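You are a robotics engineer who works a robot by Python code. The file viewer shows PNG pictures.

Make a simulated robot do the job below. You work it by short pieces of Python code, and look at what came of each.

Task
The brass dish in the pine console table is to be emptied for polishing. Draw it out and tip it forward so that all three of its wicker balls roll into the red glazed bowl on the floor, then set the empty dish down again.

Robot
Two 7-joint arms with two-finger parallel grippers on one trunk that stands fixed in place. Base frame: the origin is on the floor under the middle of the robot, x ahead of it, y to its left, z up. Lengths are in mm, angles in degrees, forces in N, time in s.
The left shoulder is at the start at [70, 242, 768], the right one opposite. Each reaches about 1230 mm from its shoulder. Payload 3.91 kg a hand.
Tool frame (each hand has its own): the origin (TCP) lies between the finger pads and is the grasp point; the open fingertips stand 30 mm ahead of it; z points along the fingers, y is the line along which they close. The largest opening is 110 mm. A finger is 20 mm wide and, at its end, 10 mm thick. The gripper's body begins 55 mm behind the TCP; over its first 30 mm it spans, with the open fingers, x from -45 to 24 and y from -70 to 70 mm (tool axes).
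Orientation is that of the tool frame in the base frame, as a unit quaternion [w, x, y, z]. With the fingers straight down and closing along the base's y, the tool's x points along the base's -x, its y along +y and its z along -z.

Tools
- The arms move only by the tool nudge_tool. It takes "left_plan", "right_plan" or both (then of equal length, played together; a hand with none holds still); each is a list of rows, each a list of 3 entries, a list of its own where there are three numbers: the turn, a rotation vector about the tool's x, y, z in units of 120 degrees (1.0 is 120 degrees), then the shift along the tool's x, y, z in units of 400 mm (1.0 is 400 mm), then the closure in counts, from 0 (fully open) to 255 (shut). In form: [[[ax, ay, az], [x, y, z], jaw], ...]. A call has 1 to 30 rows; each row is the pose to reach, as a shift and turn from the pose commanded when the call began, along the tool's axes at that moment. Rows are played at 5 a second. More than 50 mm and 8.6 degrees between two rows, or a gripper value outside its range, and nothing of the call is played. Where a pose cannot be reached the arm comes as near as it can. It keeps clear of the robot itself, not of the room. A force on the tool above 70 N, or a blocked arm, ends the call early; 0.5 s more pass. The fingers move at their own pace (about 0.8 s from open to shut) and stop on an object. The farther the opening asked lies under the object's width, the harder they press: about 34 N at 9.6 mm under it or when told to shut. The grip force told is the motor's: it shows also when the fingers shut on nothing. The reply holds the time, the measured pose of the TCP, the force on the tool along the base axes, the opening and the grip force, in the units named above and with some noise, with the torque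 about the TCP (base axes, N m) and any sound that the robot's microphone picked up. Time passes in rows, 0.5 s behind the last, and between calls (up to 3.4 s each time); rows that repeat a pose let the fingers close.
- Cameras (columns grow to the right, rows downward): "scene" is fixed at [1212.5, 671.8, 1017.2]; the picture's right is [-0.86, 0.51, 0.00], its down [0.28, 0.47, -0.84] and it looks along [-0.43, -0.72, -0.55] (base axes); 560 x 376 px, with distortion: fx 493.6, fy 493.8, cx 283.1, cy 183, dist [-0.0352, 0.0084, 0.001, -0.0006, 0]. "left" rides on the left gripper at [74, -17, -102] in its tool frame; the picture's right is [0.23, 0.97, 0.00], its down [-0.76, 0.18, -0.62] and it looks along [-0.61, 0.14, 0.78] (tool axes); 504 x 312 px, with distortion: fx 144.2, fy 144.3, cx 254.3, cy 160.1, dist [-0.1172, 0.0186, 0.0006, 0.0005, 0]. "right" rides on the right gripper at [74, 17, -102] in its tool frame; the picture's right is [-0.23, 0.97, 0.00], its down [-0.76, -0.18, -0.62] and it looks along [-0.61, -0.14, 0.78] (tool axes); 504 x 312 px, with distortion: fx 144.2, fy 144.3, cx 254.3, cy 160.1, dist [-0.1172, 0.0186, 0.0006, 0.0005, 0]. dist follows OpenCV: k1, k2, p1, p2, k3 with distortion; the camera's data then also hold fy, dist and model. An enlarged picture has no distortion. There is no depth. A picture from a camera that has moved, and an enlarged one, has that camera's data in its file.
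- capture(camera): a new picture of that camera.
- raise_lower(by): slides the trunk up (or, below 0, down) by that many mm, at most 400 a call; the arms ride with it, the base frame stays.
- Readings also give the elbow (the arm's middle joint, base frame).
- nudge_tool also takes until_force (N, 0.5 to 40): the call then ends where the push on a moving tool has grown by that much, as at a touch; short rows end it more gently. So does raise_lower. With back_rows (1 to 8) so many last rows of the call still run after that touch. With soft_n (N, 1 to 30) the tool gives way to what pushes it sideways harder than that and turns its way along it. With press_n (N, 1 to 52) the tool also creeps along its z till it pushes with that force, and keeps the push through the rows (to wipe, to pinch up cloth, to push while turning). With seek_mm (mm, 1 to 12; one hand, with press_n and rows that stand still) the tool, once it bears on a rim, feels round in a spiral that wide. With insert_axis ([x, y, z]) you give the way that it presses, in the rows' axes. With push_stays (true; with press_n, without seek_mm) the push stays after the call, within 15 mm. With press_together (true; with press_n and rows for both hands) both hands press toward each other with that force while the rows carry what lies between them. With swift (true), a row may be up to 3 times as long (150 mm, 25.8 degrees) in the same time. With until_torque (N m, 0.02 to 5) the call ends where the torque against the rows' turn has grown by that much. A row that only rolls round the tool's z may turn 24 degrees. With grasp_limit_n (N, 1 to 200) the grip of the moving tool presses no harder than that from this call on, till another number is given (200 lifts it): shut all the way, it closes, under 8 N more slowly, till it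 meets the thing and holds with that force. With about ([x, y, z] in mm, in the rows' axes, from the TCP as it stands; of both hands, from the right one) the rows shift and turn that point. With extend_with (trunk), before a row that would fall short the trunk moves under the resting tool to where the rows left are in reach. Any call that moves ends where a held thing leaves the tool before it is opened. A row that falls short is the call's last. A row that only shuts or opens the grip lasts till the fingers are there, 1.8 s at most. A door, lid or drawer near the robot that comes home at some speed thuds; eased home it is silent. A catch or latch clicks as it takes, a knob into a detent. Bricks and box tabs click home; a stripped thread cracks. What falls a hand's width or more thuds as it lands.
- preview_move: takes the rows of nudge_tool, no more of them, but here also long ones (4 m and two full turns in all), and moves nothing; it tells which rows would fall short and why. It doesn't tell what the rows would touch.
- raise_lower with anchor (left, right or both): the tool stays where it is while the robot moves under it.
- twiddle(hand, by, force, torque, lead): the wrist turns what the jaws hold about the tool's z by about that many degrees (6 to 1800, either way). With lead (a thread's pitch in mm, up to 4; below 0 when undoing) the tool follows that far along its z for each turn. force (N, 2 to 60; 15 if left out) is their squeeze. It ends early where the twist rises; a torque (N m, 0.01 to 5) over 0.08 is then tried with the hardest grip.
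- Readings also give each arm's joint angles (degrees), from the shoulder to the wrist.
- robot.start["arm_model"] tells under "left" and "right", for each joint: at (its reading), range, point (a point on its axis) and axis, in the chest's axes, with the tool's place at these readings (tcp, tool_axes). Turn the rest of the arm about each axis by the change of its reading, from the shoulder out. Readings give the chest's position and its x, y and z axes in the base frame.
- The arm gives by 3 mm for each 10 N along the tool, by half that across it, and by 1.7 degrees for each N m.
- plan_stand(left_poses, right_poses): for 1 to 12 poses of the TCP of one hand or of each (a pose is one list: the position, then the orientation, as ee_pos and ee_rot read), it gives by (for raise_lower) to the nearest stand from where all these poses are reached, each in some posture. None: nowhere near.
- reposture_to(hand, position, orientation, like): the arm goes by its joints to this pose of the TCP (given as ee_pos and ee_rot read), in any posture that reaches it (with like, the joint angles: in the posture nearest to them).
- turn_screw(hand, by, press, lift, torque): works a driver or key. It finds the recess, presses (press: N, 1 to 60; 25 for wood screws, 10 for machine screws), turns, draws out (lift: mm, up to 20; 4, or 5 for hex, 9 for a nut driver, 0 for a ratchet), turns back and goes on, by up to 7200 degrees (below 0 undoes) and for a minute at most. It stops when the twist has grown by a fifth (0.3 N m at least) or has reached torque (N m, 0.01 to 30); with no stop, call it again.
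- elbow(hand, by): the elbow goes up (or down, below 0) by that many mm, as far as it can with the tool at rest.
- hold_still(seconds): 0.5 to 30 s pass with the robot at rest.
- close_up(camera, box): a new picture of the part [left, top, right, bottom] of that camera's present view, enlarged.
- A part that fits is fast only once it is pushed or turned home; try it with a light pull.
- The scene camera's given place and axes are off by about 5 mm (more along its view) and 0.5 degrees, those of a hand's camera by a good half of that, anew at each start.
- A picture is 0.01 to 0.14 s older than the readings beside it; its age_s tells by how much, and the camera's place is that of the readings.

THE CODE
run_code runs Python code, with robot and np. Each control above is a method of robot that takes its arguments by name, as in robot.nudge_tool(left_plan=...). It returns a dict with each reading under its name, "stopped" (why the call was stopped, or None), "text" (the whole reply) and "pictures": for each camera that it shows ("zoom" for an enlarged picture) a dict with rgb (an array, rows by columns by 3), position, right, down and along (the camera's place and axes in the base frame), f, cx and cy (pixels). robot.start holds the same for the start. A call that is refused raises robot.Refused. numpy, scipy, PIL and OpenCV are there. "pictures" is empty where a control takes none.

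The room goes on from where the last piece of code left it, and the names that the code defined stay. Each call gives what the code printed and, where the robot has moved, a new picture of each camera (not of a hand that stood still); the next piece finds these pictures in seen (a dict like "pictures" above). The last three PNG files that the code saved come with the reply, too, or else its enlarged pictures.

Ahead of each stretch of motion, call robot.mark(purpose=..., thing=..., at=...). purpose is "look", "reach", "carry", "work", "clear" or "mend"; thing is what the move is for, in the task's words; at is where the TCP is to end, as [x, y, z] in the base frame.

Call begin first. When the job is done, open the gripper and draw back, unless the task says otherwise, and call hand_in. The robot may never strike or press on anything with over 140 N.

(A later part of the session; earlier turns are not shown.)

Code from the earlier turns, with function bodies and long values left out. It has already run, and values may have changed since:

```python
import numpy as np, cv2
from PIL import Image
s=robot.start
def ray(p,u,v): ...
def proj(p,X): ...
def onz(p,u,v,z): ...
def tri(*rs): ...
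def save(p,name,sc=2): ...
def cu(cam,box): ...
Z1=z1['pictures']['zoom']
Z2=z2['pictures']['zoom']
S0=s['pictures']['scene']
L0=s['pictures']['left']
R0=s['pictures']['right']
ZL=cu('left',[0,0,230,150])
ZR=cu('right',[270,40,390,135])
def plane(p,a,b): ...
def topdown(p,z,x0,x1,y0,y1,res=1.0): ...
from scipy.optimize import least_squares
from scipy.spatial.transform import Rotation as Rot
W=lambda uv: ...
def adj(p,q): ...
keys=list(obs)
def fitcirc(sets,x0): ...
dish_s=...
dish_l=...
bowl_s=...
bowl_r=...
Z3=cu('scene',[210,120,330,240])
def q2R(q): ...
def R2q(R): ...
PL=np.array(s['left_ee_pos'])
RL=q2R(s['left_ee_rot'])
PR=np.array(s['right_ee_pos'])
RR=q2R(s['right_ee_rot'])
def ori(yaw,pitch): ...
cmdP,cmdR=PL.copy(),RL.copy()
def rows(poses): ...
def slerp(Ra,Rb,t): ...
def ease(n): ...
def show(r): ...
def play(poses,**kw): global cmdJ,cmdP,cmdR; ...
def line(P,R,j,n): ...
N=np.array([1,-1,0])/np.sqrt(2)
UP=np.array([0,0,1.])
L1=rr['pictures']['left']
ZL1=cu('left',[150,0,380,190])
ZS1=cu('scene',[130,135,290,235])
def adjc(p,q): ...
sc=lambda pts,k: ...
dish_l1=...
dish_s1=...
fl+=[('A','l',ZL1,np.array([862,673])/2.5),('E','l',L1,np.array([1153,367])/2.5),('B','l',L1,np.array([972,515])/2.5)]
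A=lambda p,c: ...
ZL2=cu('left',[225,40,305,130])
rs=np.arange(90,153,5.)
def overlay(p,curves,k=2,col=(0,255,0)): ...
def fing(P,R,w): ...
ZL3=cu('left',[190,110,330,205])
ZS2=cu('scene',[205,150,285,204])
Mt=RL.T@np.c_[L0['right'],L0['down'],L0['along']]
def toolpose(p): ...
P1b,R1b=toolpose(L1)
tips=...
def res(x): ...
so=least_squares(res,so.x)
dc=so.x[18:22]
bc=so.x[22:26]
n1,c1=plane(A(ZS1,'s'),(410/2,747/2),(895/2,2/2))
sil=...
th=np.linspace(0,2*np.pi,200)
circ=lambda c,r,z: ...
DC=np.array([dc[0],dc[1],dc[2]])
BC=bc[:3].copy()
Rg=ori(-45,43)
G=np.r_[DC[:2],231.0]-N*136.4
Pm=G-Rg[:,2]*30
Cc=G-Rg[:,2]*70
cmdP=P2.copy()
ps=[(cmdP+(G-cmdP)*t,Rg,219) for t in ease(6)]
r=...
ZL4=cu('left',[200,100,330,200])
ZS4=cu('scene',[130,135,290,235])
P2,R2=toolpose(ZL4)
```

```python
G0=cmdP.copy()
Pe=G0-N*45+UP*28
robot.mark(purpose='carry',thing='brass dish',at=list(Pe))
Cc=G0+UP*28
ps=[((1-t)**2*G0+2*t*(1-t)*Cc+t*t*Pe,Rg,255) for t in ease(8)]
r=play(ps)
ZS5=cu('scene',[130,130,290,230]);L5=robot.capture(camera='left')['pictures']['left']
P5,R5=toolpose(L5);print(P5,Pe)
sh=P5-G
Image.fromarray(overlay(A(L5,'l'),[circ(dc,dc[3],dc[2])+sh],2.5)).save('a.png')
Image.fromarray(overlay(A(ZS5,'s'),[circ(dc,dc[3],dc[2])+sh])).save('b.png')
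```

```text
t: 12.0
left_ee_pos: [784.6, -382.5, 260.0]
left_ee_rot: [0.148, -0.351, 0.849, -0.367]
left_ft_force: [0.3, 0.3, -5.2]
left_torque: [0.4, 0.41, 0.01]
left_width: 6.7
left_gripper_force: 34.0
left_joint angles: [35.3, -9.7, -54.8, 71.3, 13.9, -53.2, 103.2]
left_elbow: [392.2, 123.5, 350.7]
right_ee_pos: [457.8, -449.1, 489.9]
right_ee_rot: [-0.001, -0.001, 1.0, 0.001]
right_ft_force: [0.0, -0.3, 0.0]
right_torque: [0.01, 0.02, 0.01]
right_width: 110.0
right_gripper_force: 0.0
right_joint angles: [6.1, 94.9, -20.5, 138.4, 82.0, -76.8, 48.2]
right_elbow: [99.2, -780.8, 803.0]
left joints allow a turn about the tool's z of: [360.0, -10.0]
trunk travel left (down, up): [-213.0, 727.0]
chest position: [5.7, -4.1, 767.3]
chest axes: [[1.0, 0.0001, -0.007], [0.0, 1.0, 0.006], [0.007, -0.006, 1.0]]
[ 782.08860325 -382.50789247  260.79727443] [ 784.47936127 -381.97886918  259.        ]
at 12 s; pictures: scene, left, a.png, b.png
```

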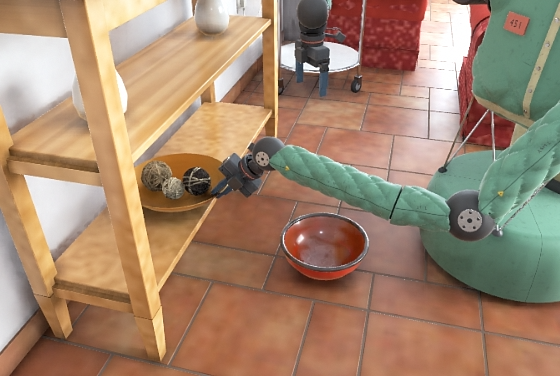

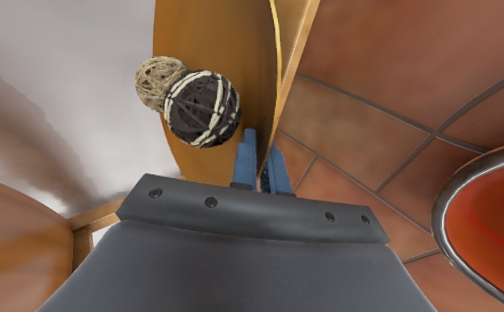

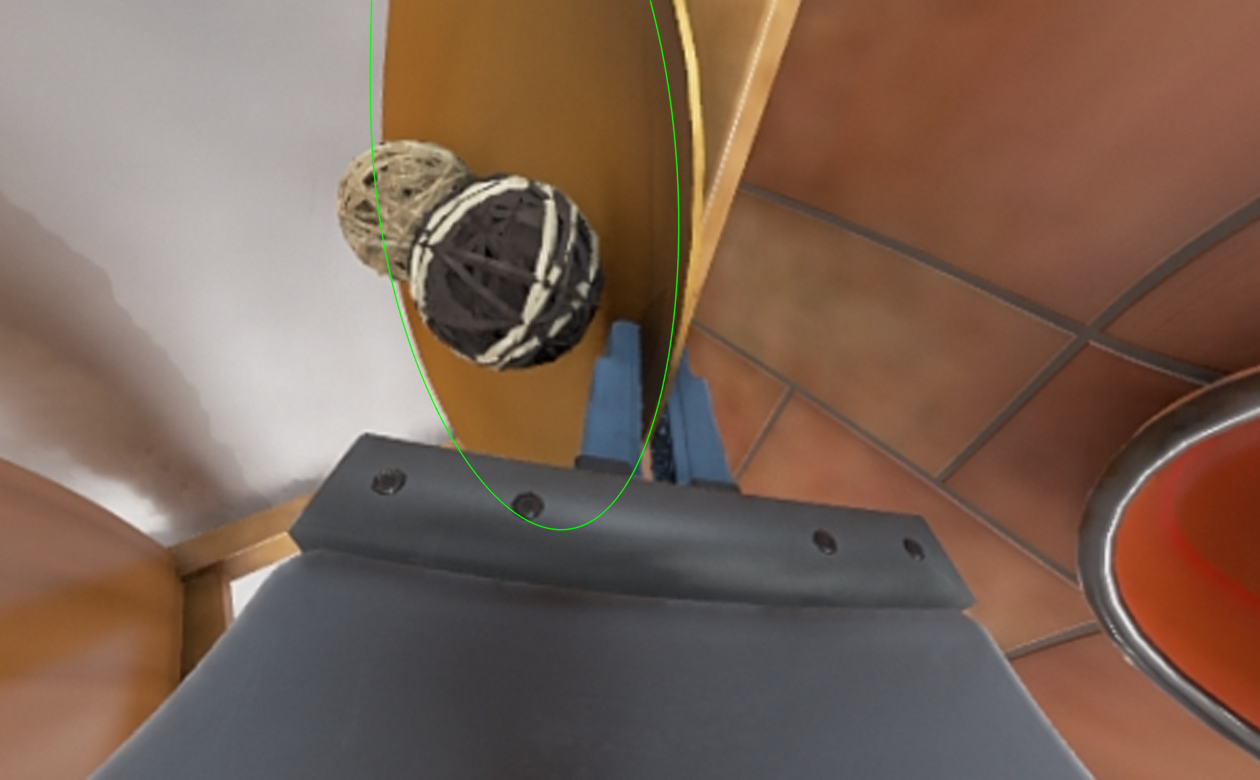

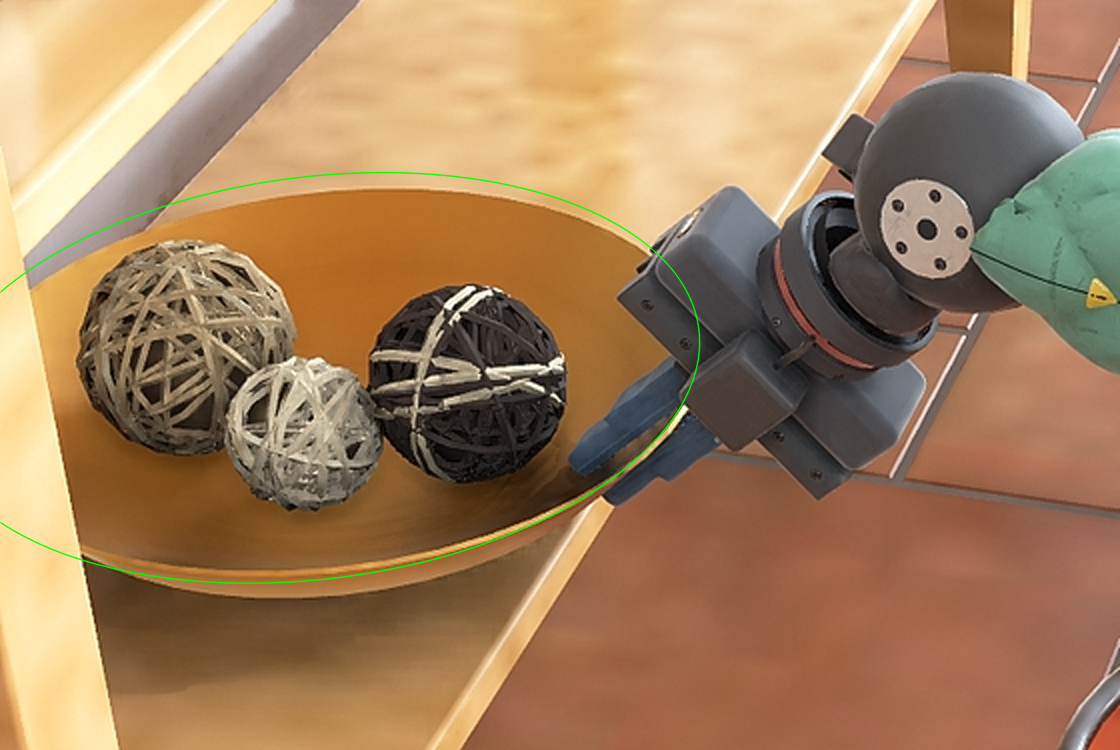

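```python
def circ3(c,n,R=150,m=1441):
    n=n/np.linalg.norm(n);a=np.cross(n,[0.3,1,0]);a/=np.linalg.norm(a);b=np.cross(n,a);t=np.linspace(0,2*np.pi,m)[:,None]
    return c+R*(a*np.cos(t)+b*np.sin(t))
def fitdish(sets,c0,n0):
    def f(x):
        C=circ3(x[:3],np.r_[x[3:5],1]);o=[]
        for p,pts,sg in sets:
            U=proj(p,C)
            for uv in pts:
                i=np.argmin(((U[:-1]-uv)**2).sum(1));t=U[i+1]-U[i];t/=np.linalg.norm(t);e=uv-U[i]
                o.append((t[0]*e[1]-t[1]*e[0])/sg)
        return o
    s_=least_squares(f,np.r_[c0,n0[:2]/n0[2]]);n=np.r_[s_.x[3:5],1];print('res',np.round(s_.fun,1))
    return s_.x[:3],n/np.linalg.norm(n)
c5,n5=fitdish([(A(ZS5,'s'),sc([(40,280),(110,243),(220,205),(370,188),(500,197),(590,218),(645,248),(660,444),(570,504),(450,554),(300,580),(180,577),(90,555)],2),1.5),
 (A(L5,'l'),sc([(388,2),(383,100),(402,295),(425,375),(452,435),(687,2),(703,120),(704,220),(692,320),(672,385)],2.5),.7)],DC+sh,UP)
T=np.array([1,1,0])/np.sqrt(2)
print(c5,n5,'pitch fwd',np.degrees(n5@N),'roll to left',np.degrees(n5@T))
cT=cmdR.T@(c5-cmdP);nT=cmdR.T@n5;print(cT,nT)
```

```text
res [-0.4 -0.4  0.3 -0.4 -0.5  0.6  0.3  0.4 -0.7  0.6  1.2  1.2 -0.2  0.7
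 -0.1 -0.4  0.6  1.5  0.7  0.2  0.4  0.2 -2.1]
[ 874.45766081 -482.37253221  267.10715667] [-0.01360251 -0.02553001  0.99958151] pitch fwd 0.4832333537426106 roll to left -1.5854238874394122
[  7.36477416 -97.73525276  92.92087185] [ 0.02767087 -0.73679962 -0.6755447 ]
at 12 s; pictures: none, as the robot has not moved
```

```python
# dish frame in tool: columns fwd,left,normal
fT=cmdR.T@N;fT-=nT*(fT@nT);fT/=np.linalg.norm(fT);DT=np.c_[fT,np.cross(nT,fT),nT]
def hv(yaw): return np.array([np.cos(np.radians(yaw)),np.sin(np.radians(yaw)),0])
def dishR(yaw,t):
    h=hv(yaw);t=np.radians(t);f=h*np.cos(t)-UP*np.sin(t);n=UP*np.cos(t)+h*np.sin(t);return np.c_[f,np.cross(n,f),n]
def from_c(c,yaw,t):
    R=dishR(yaw,t)@DT.T;return c-R@cT,R,255
def from_lip(l,yaw,t): return from_c(l-150*dishR(yaw,t)[:,0],yaw,t)
pr=np.linspace(0,150,51);pz=np.interp(pr,[0,70,100,115,130,140,145,150],[-50,-50,-42,-34,-22,-12,-7,0])
ph=np.linspace(0,2*np.pi,180)
SURF=np.array([[a*np.cos(p),a*np.sin(p),z] for a,z in zip(pr,pz) for p in ph])
def clear(P,R):
    X=P+R@cT+SURF@(R@DT).T
    b=np.hypot(np.hypot(X[:,0]-BC[0],X[:,1]-BC[1])-122,X[:,2]-97).min()-7
    sh=np.hypot(np.maximum(863-X@N,0),np.maximum(X[:,2]-195,0)).min()
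    return round(b,1),round(sh,1)
def lip(yaw,back,z): return np.r_[BC[:2],z]-hv(yaw)*back
for t in(0,10,20,30,40,50,60):
    print(t,[clear(*from_lip(lip(-80,45,z),-80,t)[:2])[0] for z in(105,115,125,135,150,170)])
AM=s['arm_model']['left'];q0=np.array(AM['at']);pts=np.array(AM['point']);axs=np.array(AM['axis']);rng=np.array(AM['range'])
def fk(q,ch=np.array([5.7,-4,767.5]),CA=np.array(r['chest axes'])):
    R=np.eye(3);t=np.zeros(3);js=[]
    for i in range(7):
        js.append(R@pts[i]+t)
        Ri=Rot.from_rotvec(axs[i]/np.linalg.norm(axs[i])*np.radians(q[i]-q0[i])).as_matrix()
        t=t+R@(pts[i]-Ri@pts[i]);R=R@Ri
    C=CA.T
    return ch+C@(R@AM['tcp']+t),C@R@np.array(AM['tool_axes']).T,ch+np.array(js)@C.T
print(fk(r['left_joint angles'])[0],r['left_ee_pos'])
for yaw in(-70,-80,-90,-105,-120):
    ps=[from_c(c5-N*120,-50,0),from_lip(lip(yaw,45,170),yaw,10)]+[from_lip(lip(yaw,45,z),yaw,t) for t,z in((20,145),(30,130),(40,118),(50,115),(60,115),(68,115))]
    print(yaw,ps[1][0].round(),ps[-2][0].round(),robot.preview_move(left_plan=rows(ps))['text'])
```

```text
0 [np.float64(-6.0), np.float64(-6.0), np.float64(-5.1), np.float64(-6.7), np.float64(-3.3), np.float64(16.3)]
10 [np.float64(-5.3), np.float64(-5.5), np.float64(-6.5), np.float64(-3.3), np.float64(11.5), np.float64(31.4)]
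20 [np.float64(-5.4), np.float64(-6.3), np.float64(0.1), np.float64(10.0), np.float64(24.9), np.float64(44.8)]
30 [np.float64(-6.7), np.float64(2.7), np.float64(12.4), np.float64(22.0), np.float64(36.5), np.float64(56.0)]
40 [np.float64(4.8), np.float64(14.1), np.float64(23.4), np.float64(32.9), np.float64(47.3), np.float64(66.8)]
50 [np.float64(16.1), np.float64(25.1), np.float64(34.2), np.float64(43.5), np.float64(57.4), np.float64(76.0)]
60 [np.float64(26.2), np.float64(34.8), np.float64(43.6), np.float64(52.5), np.float64(66.0), np.float64(84.3)]
[ 781.71388235 -381.82858909  268.40390349] [784.6, -382.5, 260.0]
-70 [445.  93. 210.] [490. -30. 357.] every row is in reach
-80 [500. 107. 210.] [523. -23. 357.] every row is in reach
-90 [557. 111. 210.] [557. -21. 357.] every row is in reach
-105 [641.  98. 210.] [607. -29. 357.] every row is in reach
-120 [719.  63. 210.] [654. -51. 357.] every row is in reach
at 12 s; pictures: scene
```

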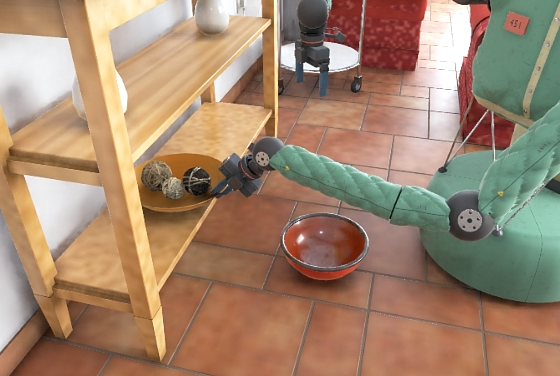

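```python
def ik(P,R,qs):
    def f(q):
        p,Rr,_=fk(q);return np.r_[(p-P-[0,0,8]),np.degrees(Rot.from_matrix(Rr@R.T).as_rotvec())*4,(q-qs)*.03]
    return least_squares(f,np.clip(qs,rng[:,0]+.01,rng[:,1]-.01),bounds=(rng[:,0],rng[:,1])).x
for yaw in(-70,-85,-100):
    q=np.array(r['left_joint angles']);print(yaw)
    ps=[from_c(c5-N*120,-48,0),from_c(c5-N*280,-60,0),from_lip(lip(yaw,45,170),yaw,10)]+[from_lip(lip(yaw,45,z),yaw,t) for t,z in((20,145),(30,130),(40,118),(50,115),(60,115))]
    for P,R,_ in ps:
        q=ik(P,R,q);print(q.round(),fk(q)[2][3].round(),fk(q)[2][5].round())
```

```text
-70
[ 28.   1. -56.  90.  17. -58. 103.] [344. 225. 301.] [ 614. -186.  394.]
[ 25.  19. -58. 108.  31. -57.  93.] [305. 386. 302.] [548. -41. 394.]
[ 15.  52. -60. 128.  42. -50.  84.] [181. 645. 425.] [408. 203. 369.]
[ 20.  48. -62. 130.  41. -65.  89.] [217. 623. 413.] [422. 166. 410.]
[ 26.  43. -64. 131.  43. -82.  94.] [267. 586. 400.] [439. 119. 453.]
[ 32.  36. -66. 130.  46. -97.  98.] [324. 535. 391.] [459.  63. 490.]
[  38.   29.  -67.  126.   50. -111.  103.] [381. 472. 389.] [482.   1. 525.]
[  51.   23.  -77.  121.   62. -115.  113.] [471. 422. 452.] [507. -68. 550.]
-85
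[ 28.   1. -56.  90.  17. -58. 103.] [344. 225. 301.] [ 614. -186.  394.]
[ 25.  19. -58. 108.  31. -57.  93.] [305. 386. 302.] [548. -41. 394.]
[ 21.  49. -56. 118.  66. -55.  55.] [228. 627. 422.] [522. 225. 369.]
[ 26.  46. -58. 120.  58. -67.  64.] [259. 611. 420.] [525. 186. 410.]
[ 31.  42. -61. 122.  54. -81.  72.] [303. 582. 417.] [530. 137. 453.]
[ 37.  37. -65. 123.  52. -94.  78.] [354. 538. 416.] [535.  77. 490.]
[  42.   30.  -68.  121.   53. -107.   84.] [407. 481. 419.] [541.  11. 525.]
[  52.   24.  -76.  117.   59. -115.   92.] [476. 426. 462.] [547. -62. 550.]
-100
[ 28.   1. -56.  90.  17. -58. 103.] [344. 225. 301.] [ 614. -186.  394.]
[ 25.  19. -58. 108.  31. -57.  93.] [305. 386. 302.] [548. -41. 394.]
[ 25.  39. -49. 105.  76. -71.  32.] [275. 563. 384.] [637. 218. 369.]
[ 29.  39. -52. 109.  67. -77.  41.] [302. 556. 394.] [630. 179. 410.]
[ 33.  36. -56. 112.  60. -86.  50.] [336. 538. 402.] [622. 130. 453.]
[ 38.  33. -60. 114.  55. -97.  57.] [376. 506. 408.] [611.  71. 490.]
[  43.   27.  -64.  114.   52. -108.   63.] [420. 460. 418.] [600.   5. 525.]
[  52.   22.  -73.  113.   54. -115.   71.] [479. 414. 459.] [587. -66. 550.]
at 12 s; pictures: none, as the robot has not moved
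```

```python
YAW=-92
sm=lambda x:(lambda u:u*u*(3-2*u))(np.clip(x,0,1))
ce=lip(YAW,45,178)-150*dishR(YAW,5)[:,0]
Rs=cmdR.copy();ps=[]
for t in ease(25):
    c=c5+(ce-c5)*t;c[2]=c5[2]+(ce[2]-c5[2])*sm((t-.42)/.58)
    R=slerp(Rs,dishR(-45,0)@DT.T,sm(t/.3))
    R=dishR(-45+(YAW+45)*t,5*sm((t-.5)/.5))@dishR(-45,0).T@R
    ps.append((c-R@cT,R,255))
print([tuple(map(float,clear(P,R))) for P,R,_ in ps])
pv=robot.preview_move(left_plan=rows(ps))['text'];print(pv)
if 'every row' in pv:
    robot.mark(purpose='carry',thing='brass dish',at=list(ps[-1][0]))
    r=play(ps)
    ZS6=cu('scene',[250,160,450,320]);ZR6=cu('right',[260,10,440,150])
    C=circ3(cmdP+cmdR@cT,cmdR@nT)
    Image.fromarray(overlay(A(ZS6,'s'),[C])).save('a.png')
    Image.fromarray(overlay(A(ZR6,'r'),[C])).save('b.png')
```

```text
[(215.4, 20.1), (210.9, 20.1), (203.4, 20.2), (193.5, 20.3), (181.7, 20.6), (168.4, 21.0), (154.4, 21.4), (141.4, 21.9), (129.6, 22.1), (121.4, 27.5), (114.8, 39.4), (111.6, 57.6), (105.7, 76.9), (96.3, 97.2), (84.6, 121.4), (72.2, 148.9), (60.9, 177.2), (51.2, 204.5), (43.5, 229.6), (38.0, 251.7), (34.4, 270.2), (32.3, 284.9), (31.4, 295.6), (31.7, 302.1), (31.8, 304.2)]
every row is in reach
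t: 17.9
left_ee_pos: [569.6, 112.0, 194.9]
left_ee_rot: [-0.02, 0.008, 0.932, -0.363]
left_ft_force: [-0.2, 0.2, -4.5]
left_torque: [0.64, -0.05, -0.01]
left_width: 6.7
left_gripper_force: 34.1
left_joint angles: [26.0, 47.3, -59.4, 109.2, 79.3, -52.7, 38.5]
left_elbow: [259.1, 618.1, 424.8]
right_ee_pos: [457.9, -448.9, 489.8]
right_ee_rot: [-0.001, -0.001, 1.0, 0.001]
right_ft_force: [0.0, -0.4, -0.3]
right_torque: [0.04, -0.05, -0.02]
right_width: 110.0
right_gripper_force: 0.1
right_joint angles: [5.9, 95.1, -20.9, 138.1, 82.1, -76.2, 47.8]
right_elbow: [103.1, -782.2, 808.3]
left joints allow a turn about the tool's z of: [210.0, -150.0]
trunk travel left (down, up): [-213.0, 727.0]
chest position: [4.9, -1.2, 766.9]
chest axes: [[1.0, 0.0, -0.0058], [0.0, 1.0, 0.0016], [0.0058, -0.0016, 1.0]]
at 18 s; pictures: scene, left, a.png, b.png
```

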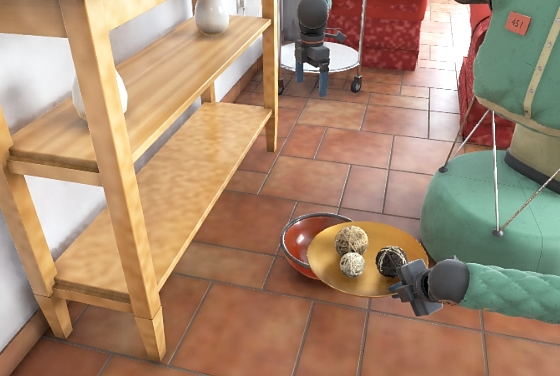

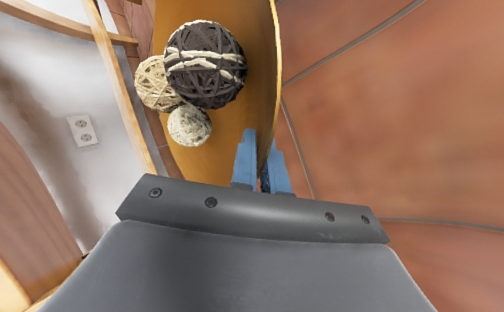

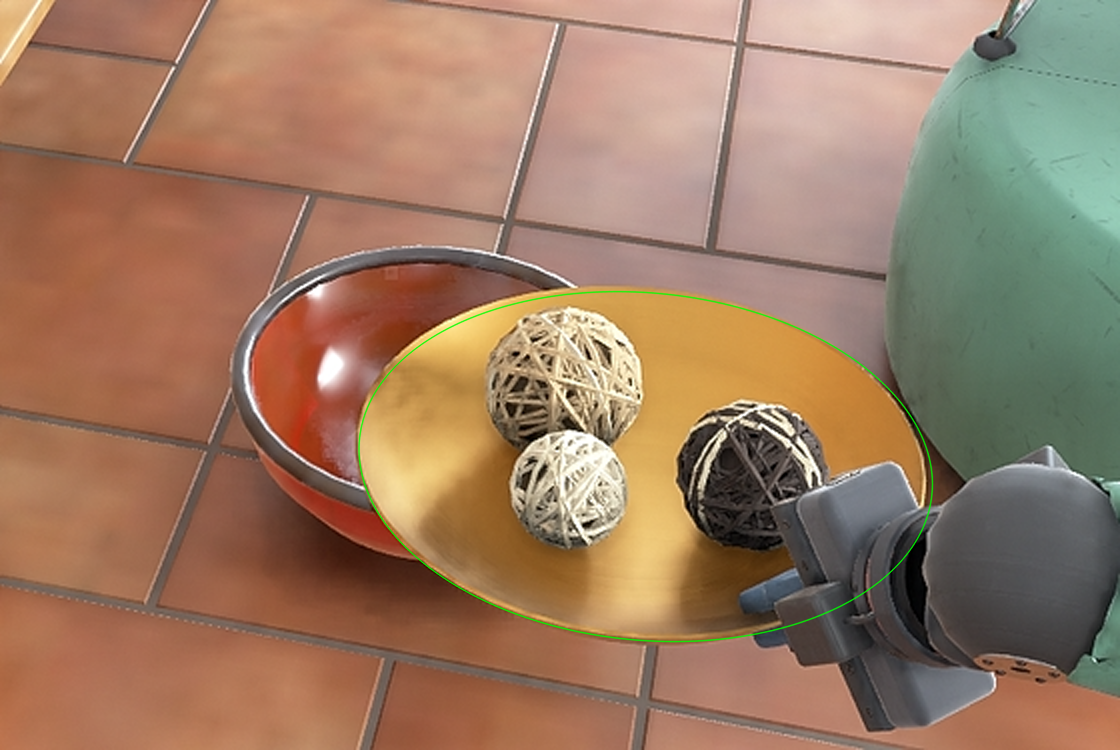

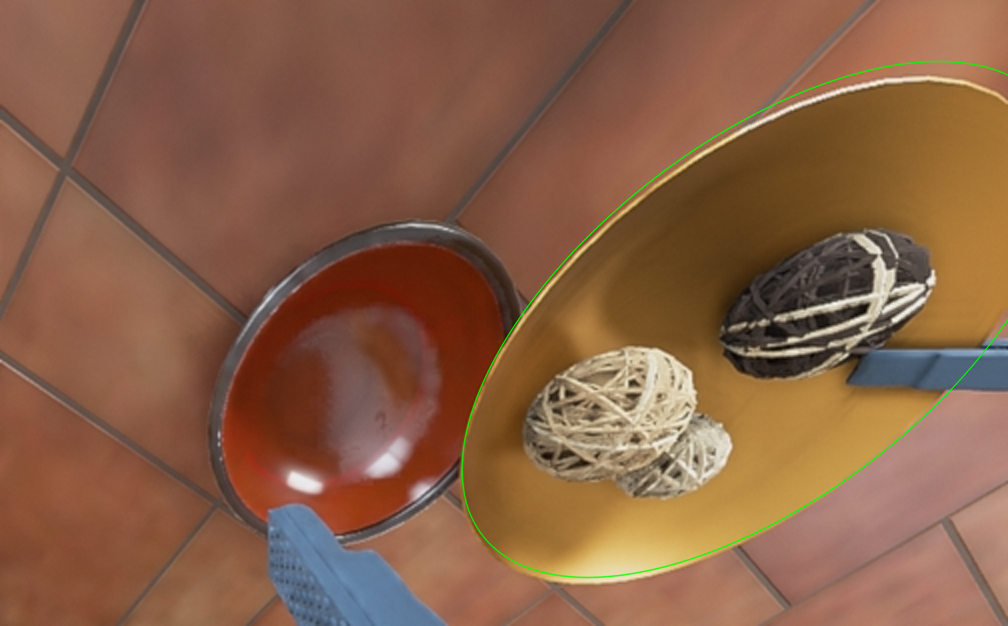

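```python
zl=lambda t:np.interp(t,[5,10,20,30,40,50,70],[178,162,140,125,115,113,113])
def pour(t0,t1,n,back=45,lin=.6):
    u=lin*np.arange(1,n+1)/n+(1-lin)*ease(n)
    return [from_lip(lip(YAW,back,zl(t)),YAW,t) for t in t0+(t1-t0)*u]
ps=pour(5,33,28);print(min(clear(P,R)[0] for P,R,_ in ps))
robot.mark(purpose='work',thing='brass dish',at=list(ps[-1][0]))
r=play(ps)
def look():
    global ZS6,ZR6
    ZS6=cu('scene',[250,160,450,320]);ZR6=cu('right',[260,10,440,150])
    C=circ3(cmdP+cmdR@cT,cmdR@nT)
    Image.fromarray(overlay(A(ZS6,'s'),[C,circ(BC,128.7,98)])).save('a.png')
    Image.fromarray(overlay(A(ZR6,'r'),[C,circ(BC,128.7,98)])).save('b.png')
look()
```

```text
12.4
t: 23.8
left_ee_pos: [567.6, 73.0, 270.7]
left_ee_rot: [-0.012, 0.009, 0.991, -0.129]
left_ft_force: [-1.4, 0.2, -4.2]
left_torque: [0.55, -0.04, -0.03]
left_width: 6.7
left_gripper_force: 34.0
left_joint angles: [38.4, 40.9, -66.4, 117.9, 57.9, -81.3, 65.9]
left_elbow: [347.4, 573.2, 439.3]
right_ee_pos: [457.9, -448.8, 489.9]
right_ee_rot: [-0.001, -0.001, 1.0, 0.001]
right_ft_force: [-0.2, -0.2, -0.8]
right_torque: [0.0, 0.0, 0.0]
right_width: 110.0
right_gripper_force: 0.1
right_joint angles: [5.9, 95.1, -20.8, 138.1, 82.1, -76.2, 47.9]
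right_elbow: [103.1, -782.2, 808.3]
left joints allow a turn about the tool's z of: [250.0, -140.0]
trunk travel left (down, up): [-213.0, 727.0]
chest position: [5.3, -1.7, 766.9]
chest axes: [[1.0, 0.0001, -0.0062], [-0.0001, 1.0, 0.0022], [0.0062, -0.0022, 1.0]]
at 24 s; pictures: scene, left, a.png, b.png
```

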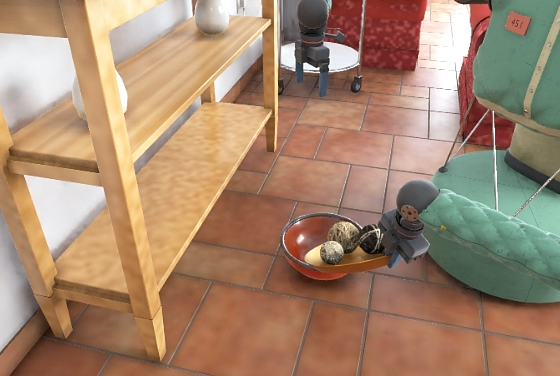

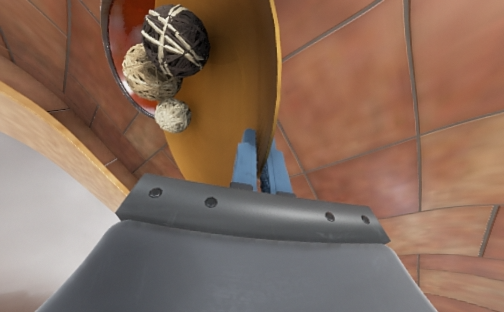

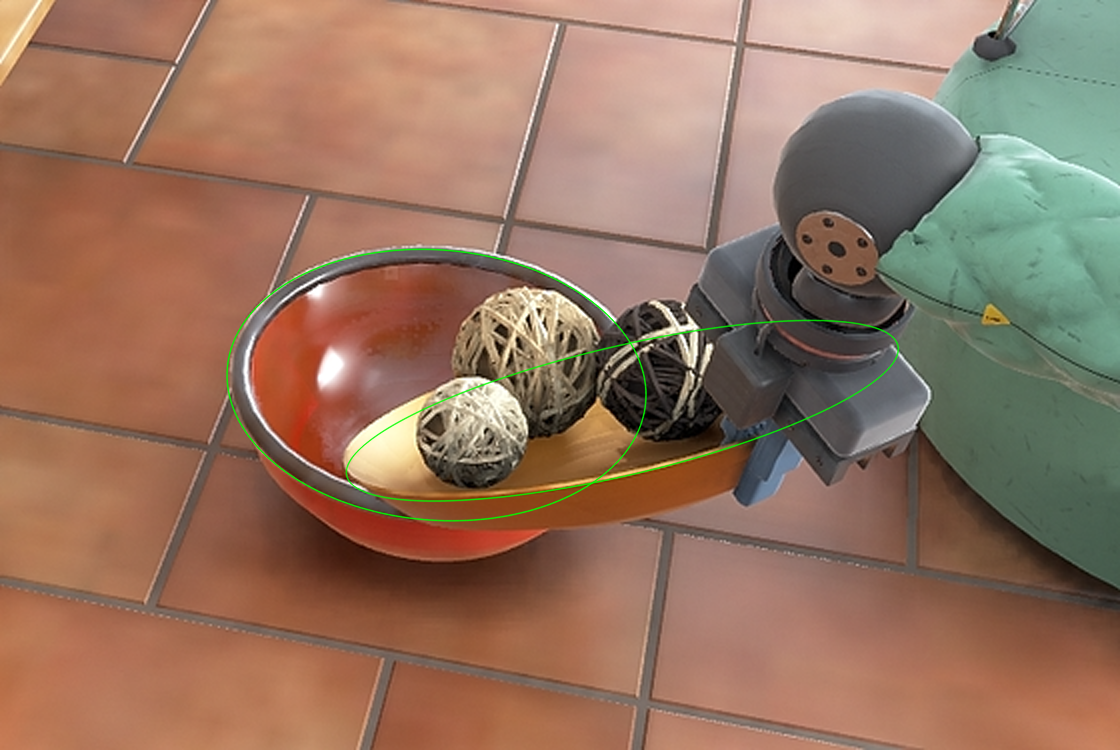

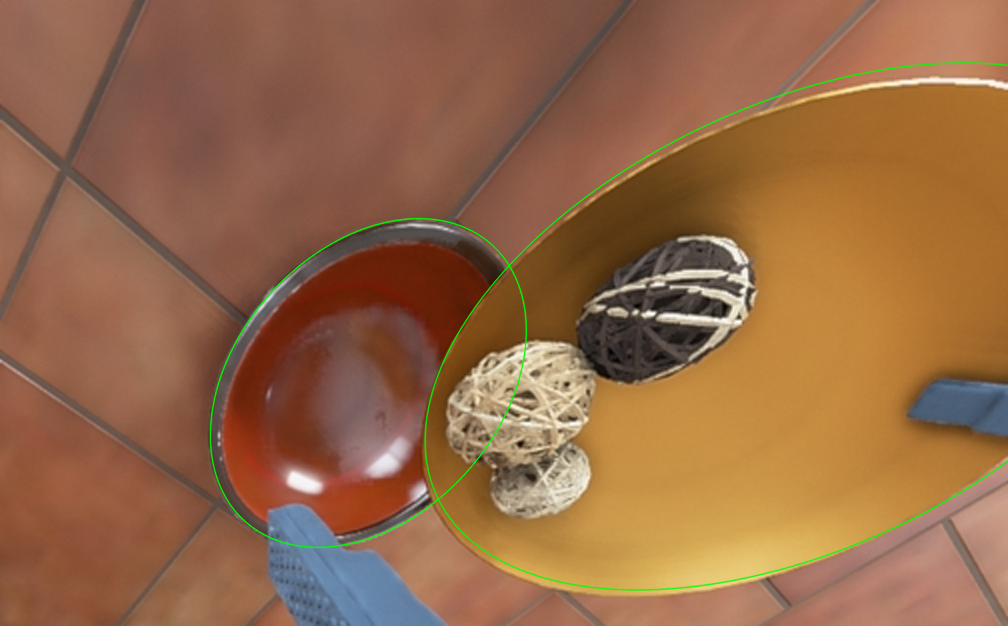

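```python
for n_,a,b in(('tan',(528,362),(522,405)),('white',(472,432),(541,478)),('dark',(668,370),(667,309))):
    X,e=tri(ray(A(ZS6,'s'),a[0]/2,a[1]/2),ray(A(ZR6,'r'),b[0]/2,b[1]/2));print(n_,(X-[BC[0],BC[1],0]).round(),np.round(e,1))
ps=pour(33,58,30);print(min(clear(P,R)[0] for P,R,_ in ps),robot.preview_move(left_plan=rows(ps))['text'])
```

```text
tan [ -1.  87. 170.] [0. 0.]
white [ 62. 119. 169.] [0.8 0.8]
dark [-49. 149. 188.] [0.5 0.5]
13.0 every row is in reach
at 24 s; pictures: scene
```

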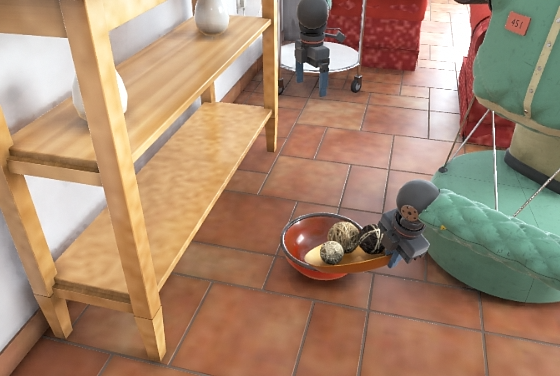

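```python
n=26;u=.7*np.arange(1,n+1)/n+.3*ease(n)
ps=[from_lip(lip(YAW,45+6*sm((t-33)/10),zl(t)),YAW,t) for t in 33+(52-33)*u]
print(min(clear(P,R)[0] for P,R,_ in ps))
robot.mark(purpose='work',thing='brass dish',at=list(ps[-1][0]))
r=play(ps);look()
```

```text
12.4
t: 30.0
left_ee_pos: [565.7, 17.3, 331.3]
left_ee_rot: [-0.009, 0.006, 0.999, 0.038]
left_ft_force: [0.9, -0.2, -3.1]
left_torque: [0.26, -0.06, 0.0]
left_width: 6.6
left_gripper_force: 33.9
left_joint angles: [51.3, 30.8, -75.9, 117.9, 57.5, -102.5, 79.8]
left_elbow: [454.8, 489.4, 474.1]
right_ee_pos: [457.9, -448.9, 489.8]
right_ee_rot: [-0.002, -0.001, 1.0, 0.001]
right_ft_force: [-0.1, -0.3, 0.0]
right_torque: [-0.02, -0.01, -0.02]
right_width: 110.0
right_gripper_force: 0.0
right_joint angles: [6.0, 95.2, -20.8, 138.2, 82.1, -76.3, 47.9]
right_elbow: [104.5, -778.4, 806.6]
left joints allow a turn about the tool's z of: [260.0, -100.0]
trunk travel left (down, up): [-213.0, 727.0]
chest position: [6.0, -2.3, 768.4]
chest axes: [[1.0, 0.0, -0.0067], [0.0, 1.0, 0.0029], [0.0067, -0.0029, 1.0]]
heard: thud
at 30 s; pictures: scene, left, a.png, b.png
```

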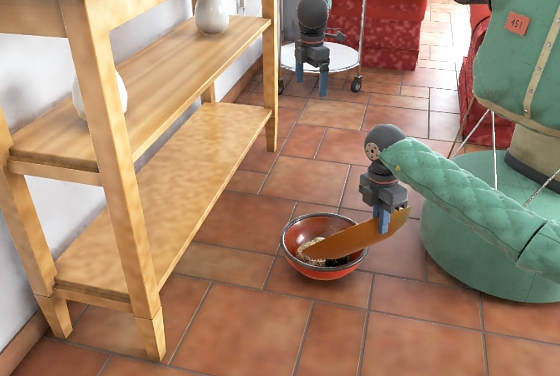

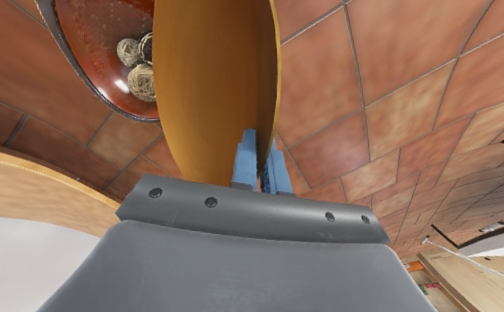

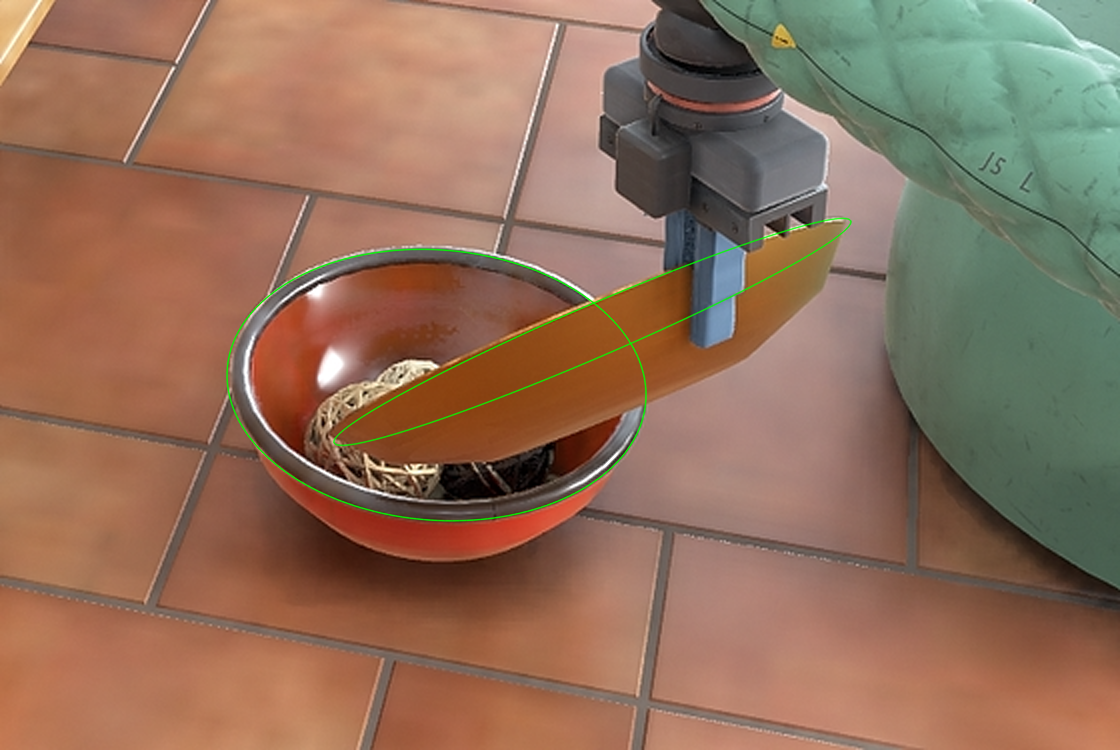

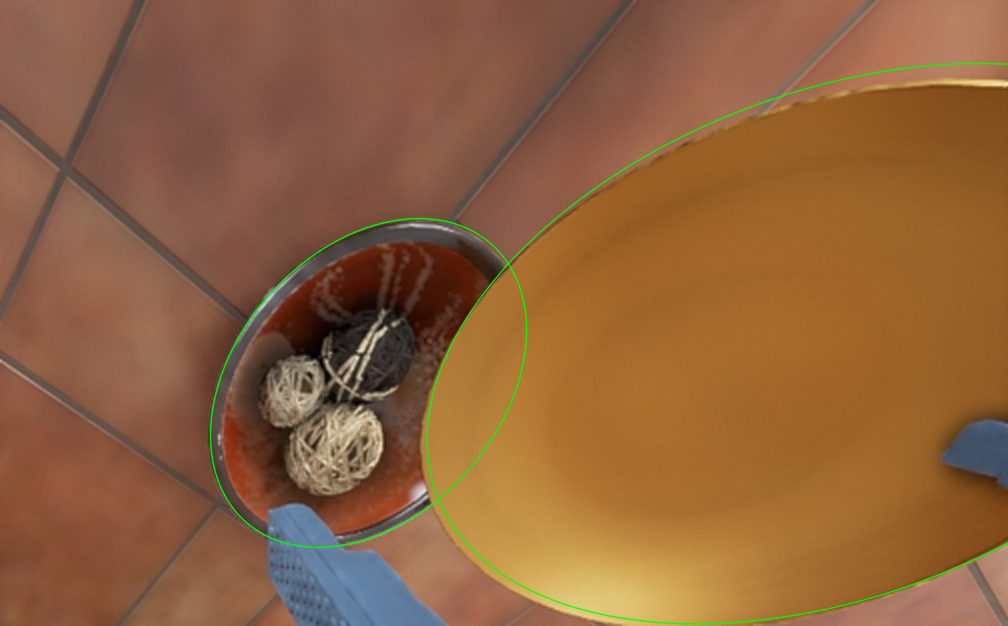

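```python
cs=cmdP+cmdR@cT;cg=DC+UP*12
n=28;ps=[]
for i,t in enumerate(ease(n)):
    u=(i+1)/n
    c=cs+(cg-cs)*t;c[2]=cs[2]+(275-cs[2])*sm(u/.42)+(cg[2]-275)*sm((u-.65)/.35)
    ps.append(from_c(c,YAW+(-45-YAW)*sm(u/.85),52*(1-sm(u/.5))))
print([tuple(map(float,clear(P,R))) for P,R,_ in ps])
PP=np.array([cmdP]+[p[0] for p in ps]);print(np.linalg.norm(np.diff(PP,axis=0),axis=1).max(),PP[::3].round())
pv=robot.preview_move(left_plan=rows(ps))['text'];print(pv)
if 'every row' in pv and min(min(clear(P,R)) for P,R,_ in ps)>8:
    robot.mark(purpose='carry',thing='brass dish',at=list(from_c(DC,-45,0)[0]))
    r=play(ps)
    ZS7=cu('scene',[125,130,285,230]);L7=robot.capture(camera='left')['pictures']['left']
    C=circ3(cmdP+cmdR@cT,cmdR@nT)
    Image.fromarray(overlay(A(ZS7,'s'),[C])).save('a.png')
    Image.fromarray(overlay(A(L7,'l'),[C],2.5)).save('b.png')
```

```text
[(25.2, 290.6), (31.1, 284.4), (39.3, 274.1), (48.8, 259.9), (58.8, 241.9), (68.6, 220.5), (78.6, 196.7), (88.0, 171.7), (98.3, 147.0), (106.9, 124.1), (114.5, 104.2), (119.5, 86.7), (121.1, 68.9), (121.2, 51.4), (125.7, 38.4), (133.2, 30.7), (142.8, 30.0), (155.4, 30.0), (169.1, 29.6), (183.2, 28.2), (196.1, 26.1), (208.2, 23.4), (218.7, 20.4), (227.5, 17.4), (234.6, 14.7), (239.9, 12.4), (243.0, 10.8), (244.0, 10.3)]
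30.795998649694184 [[ 565.   17.  331.]
 [ 572.   15.  328.]
 [ 589.   -1.  316.]
 [ 615.  -45.  295.]
 [ 650. -115.  272.]
 [ 692. -197.  266.]
 [ 734. -276.  266.]
 [ 773. -343.  262.]
 [ 805. -388.  253.]
 [ 822. -409.  246.]]
every row is in reach
t: 36.2
left_ee_pos: [823.1, -411.3, 245.6]
left_ee_rot: [0.144, -0.357, 0.842, -0.378]
left_ft_force: [0.3, -0.4, -4.0]
left_torque: [0.35, 0.33, 0.04]
left_width: 6.6
left_gripper_force: 34.0
left_joint angles: [40.4, -12.7, -56.9, 60.1, 17.7, -45.9, 104.5]
left_elbow: [427.0, 93.2, 384.8]
right_ee_pos: [457.7, -449.1, 489.8]
right_ee_rot: [-0.001, -0.001, 1.0, 0.001]
right_ft_force: [1.7, 0.3, -0.6]
right_torque: [0.02, 0.0, -0.01]
right_width: 110.0
right_gripper_force: 0.1
right_joint angles: [6.0, 94.9, -20.5, 138.4, 81.9, -76.8, 48.2]
right_elbow: [103.6, -780.1, 805.1]
left joints allow a turn about the tool's z of: [360.0, -10.0]
trunk travel left (down, up): [-213.0, 727.0]
chest position: [6.8, -4.3, 768.1]
chest axes: [[1.0, 0.0, -0.0072], [0.0001, 1.0, 0.0062], [0.0072, -0.0062, 1.0]]
at 36 s; pictures: scene, left, a.png, b.png
```

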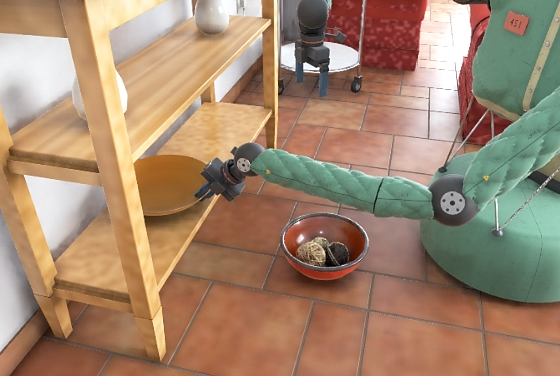

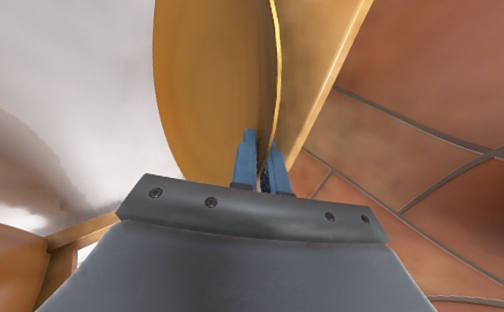

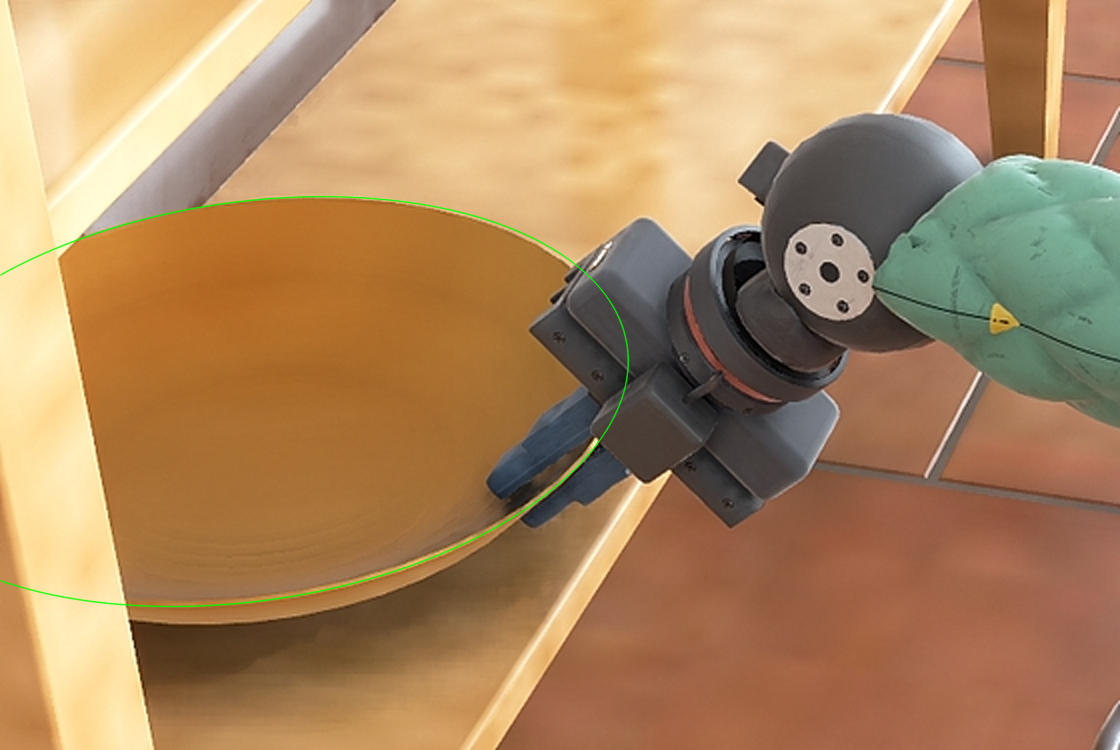

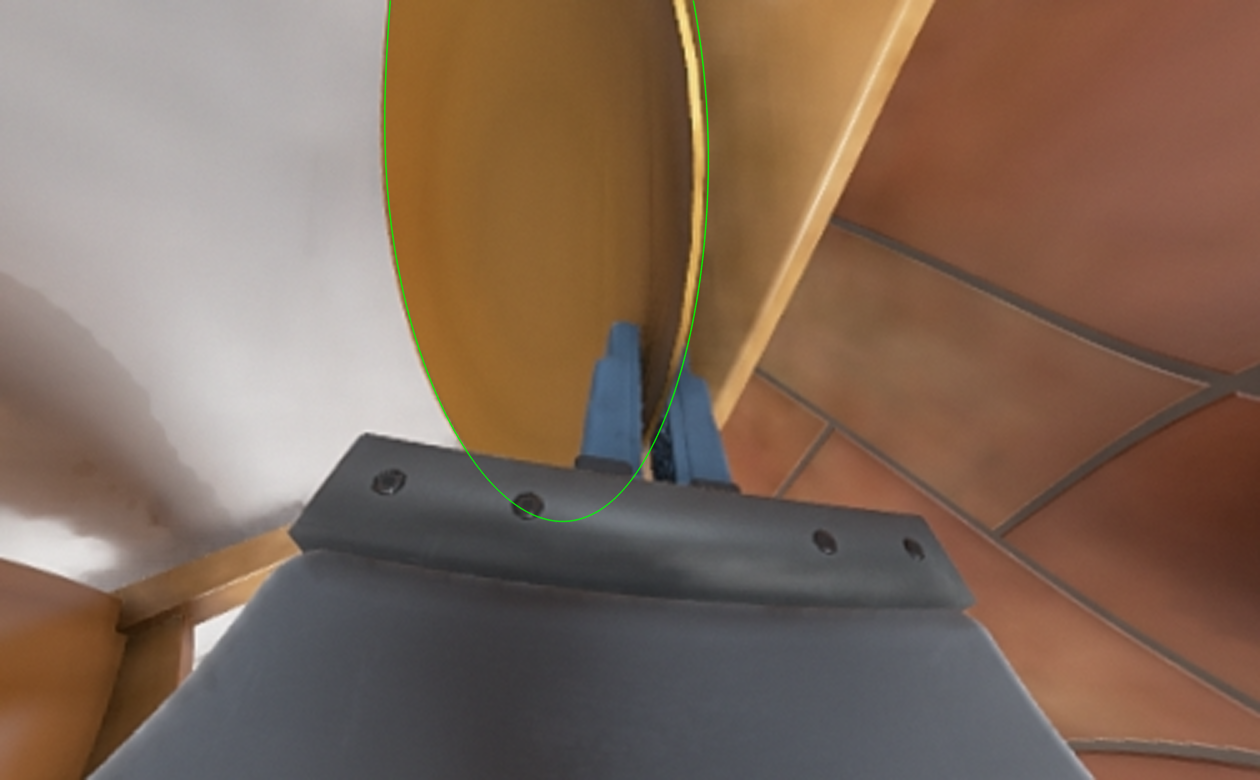

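```python
ps=[(cmdP-UP*d,cmdR,255) for d in (2,5,8,10,11.5,12.7,13.5,14)]
r=play(ps,until_force=4)
```

```text
t: 38.5
left_ee_pos: [823.0, -412.0, 234.2]
left_ee_rot: [0.143, -0.356, 0.842, -0.379]
left_ft_force: [-0.4, 0.3, -1.5]
left_torque: [0.19, 0.28, 0.05]
left_width: 6.6
left_gripper_force: 34.2
left_joint angles: [39.8, -13.0, -56.8, 59.0, 17.4, -44.5, 104.1]
left_elbow: [420.5, 91.0, 383.5]
right_ee_pos: [457.8, -449.1, 489.7]
right_ee_rot: [-0.001, -0.001, 1.0, 0.001]
right_ft_force: [-1.0, -0.7, -0.1]
right_torque: [0.0, 0.02, 0.0]
right_width: 110.0
right_gripper_force: 0.1
right_joint angles: [6.0, 94.8, -20.5, 138.4, 81.9, -76.8, 48.2]
right_elbow: [100.1, -782.7, 804.4]
left joints allow a turn about the tool's z of: [360.0, -10.0]
trunk travel left (down, up): [-214.0, 726.0]
chest position: [6.6, -4.2, 768.1]
chest axes: [[1.0, 0.0001, -0.007], [0.0, 1.0, 0.0061], [0.007, -0.0061, 1.0]]
stopped in row 8 (left hand): the force on the tool changed by as much as was asked; the commanded pose now lies on the row's line, as far along as the tool got
at 38 s; pictures: scene, left
```

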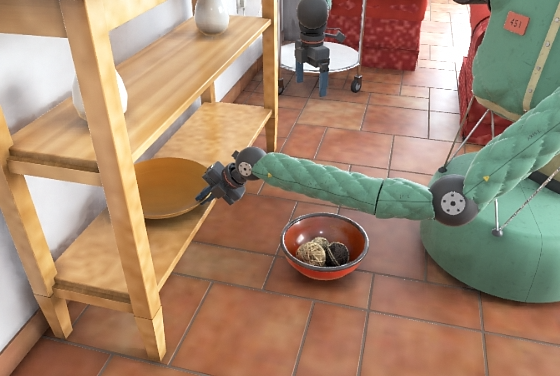

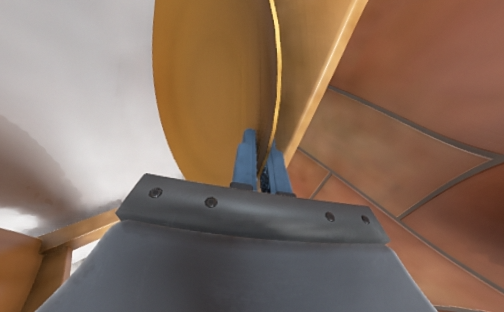

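```python
z=cmdR[:,2].copy();Pend=cmdP-z*170
robot.mark(purpose='clear',thing='brass dish',at=list(Pend))
ps=[(cmdP,cmdR,211)]
for t in ease(12):
    d=170*t;ps.append((cmdP-z*d,cmdR,float(np.interp(d,[0,15,50,150],[211,211,180,0]))))
r=play(ps)
ZS8=cu('scene',[125,130,285,230]);ZS9=cu('scene',[265,200,385,290])
Image.fromarray(overlay(A(ZS8,'s'),[circ(dc,dc[3],dc[2])])).save('a.png')
Image.fromarray(np.hstack([Z2['rgb'],ZS9['rgb']])).save('b.png')
S9=robot.capture(camera='scene')['pictures']['scene']
Image.fromarray(np.hstack([S0['rgb'],S9['rgb']])).save('c.png')
```

```text
t: 41.6
left_ee_pos: [736.2, -319.4, 349.0]
left_ee_rot: [0.143, -0.356, 0.844, -0.375]
left_ft_force: [0.0, 1.2, 0.9]
left_torque: [-0.01, -0.04, -0.01]
left_width: 109.7
left_gripper_force: 0.1
left_joint angles: [34.9, -1.5, -55.8, 91.0, 16.7, -64.5, 108.3]
left_elbow: [397.0, 196.7, 338.3]
right_ee_pos: [457.8, -449.1, 489.9]
right_ee_rot: [-0.001, -0.001, 1.0, 0.001]
right_ft_force: [-0.6, 0.1, 0.0]
right_torque: [-0.01, 0.0, -0.01]
right_width: 110.0
right_gripper_force: 0.0
right_joint angles: [6.0, 94.9, -20.5, 138.3, 82.0, -76.8, 48.1]
right_elbow: [100.1, -782.7, 804.4]
left joints allow a turn about the tool's z of: [360.0, -40.0]
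trunk travel left (down, up): [-214.0, 726.0]
chest position: [5.1, -3.8, 768.3]
chest axes: [[1.0, 0.0, -0.0064], [0.0, 1.0, 0.0051], [0.0064, -0.0051, 1.0]]
at 42 s; pictures: scene, left, a.png, b.png, c.png
```

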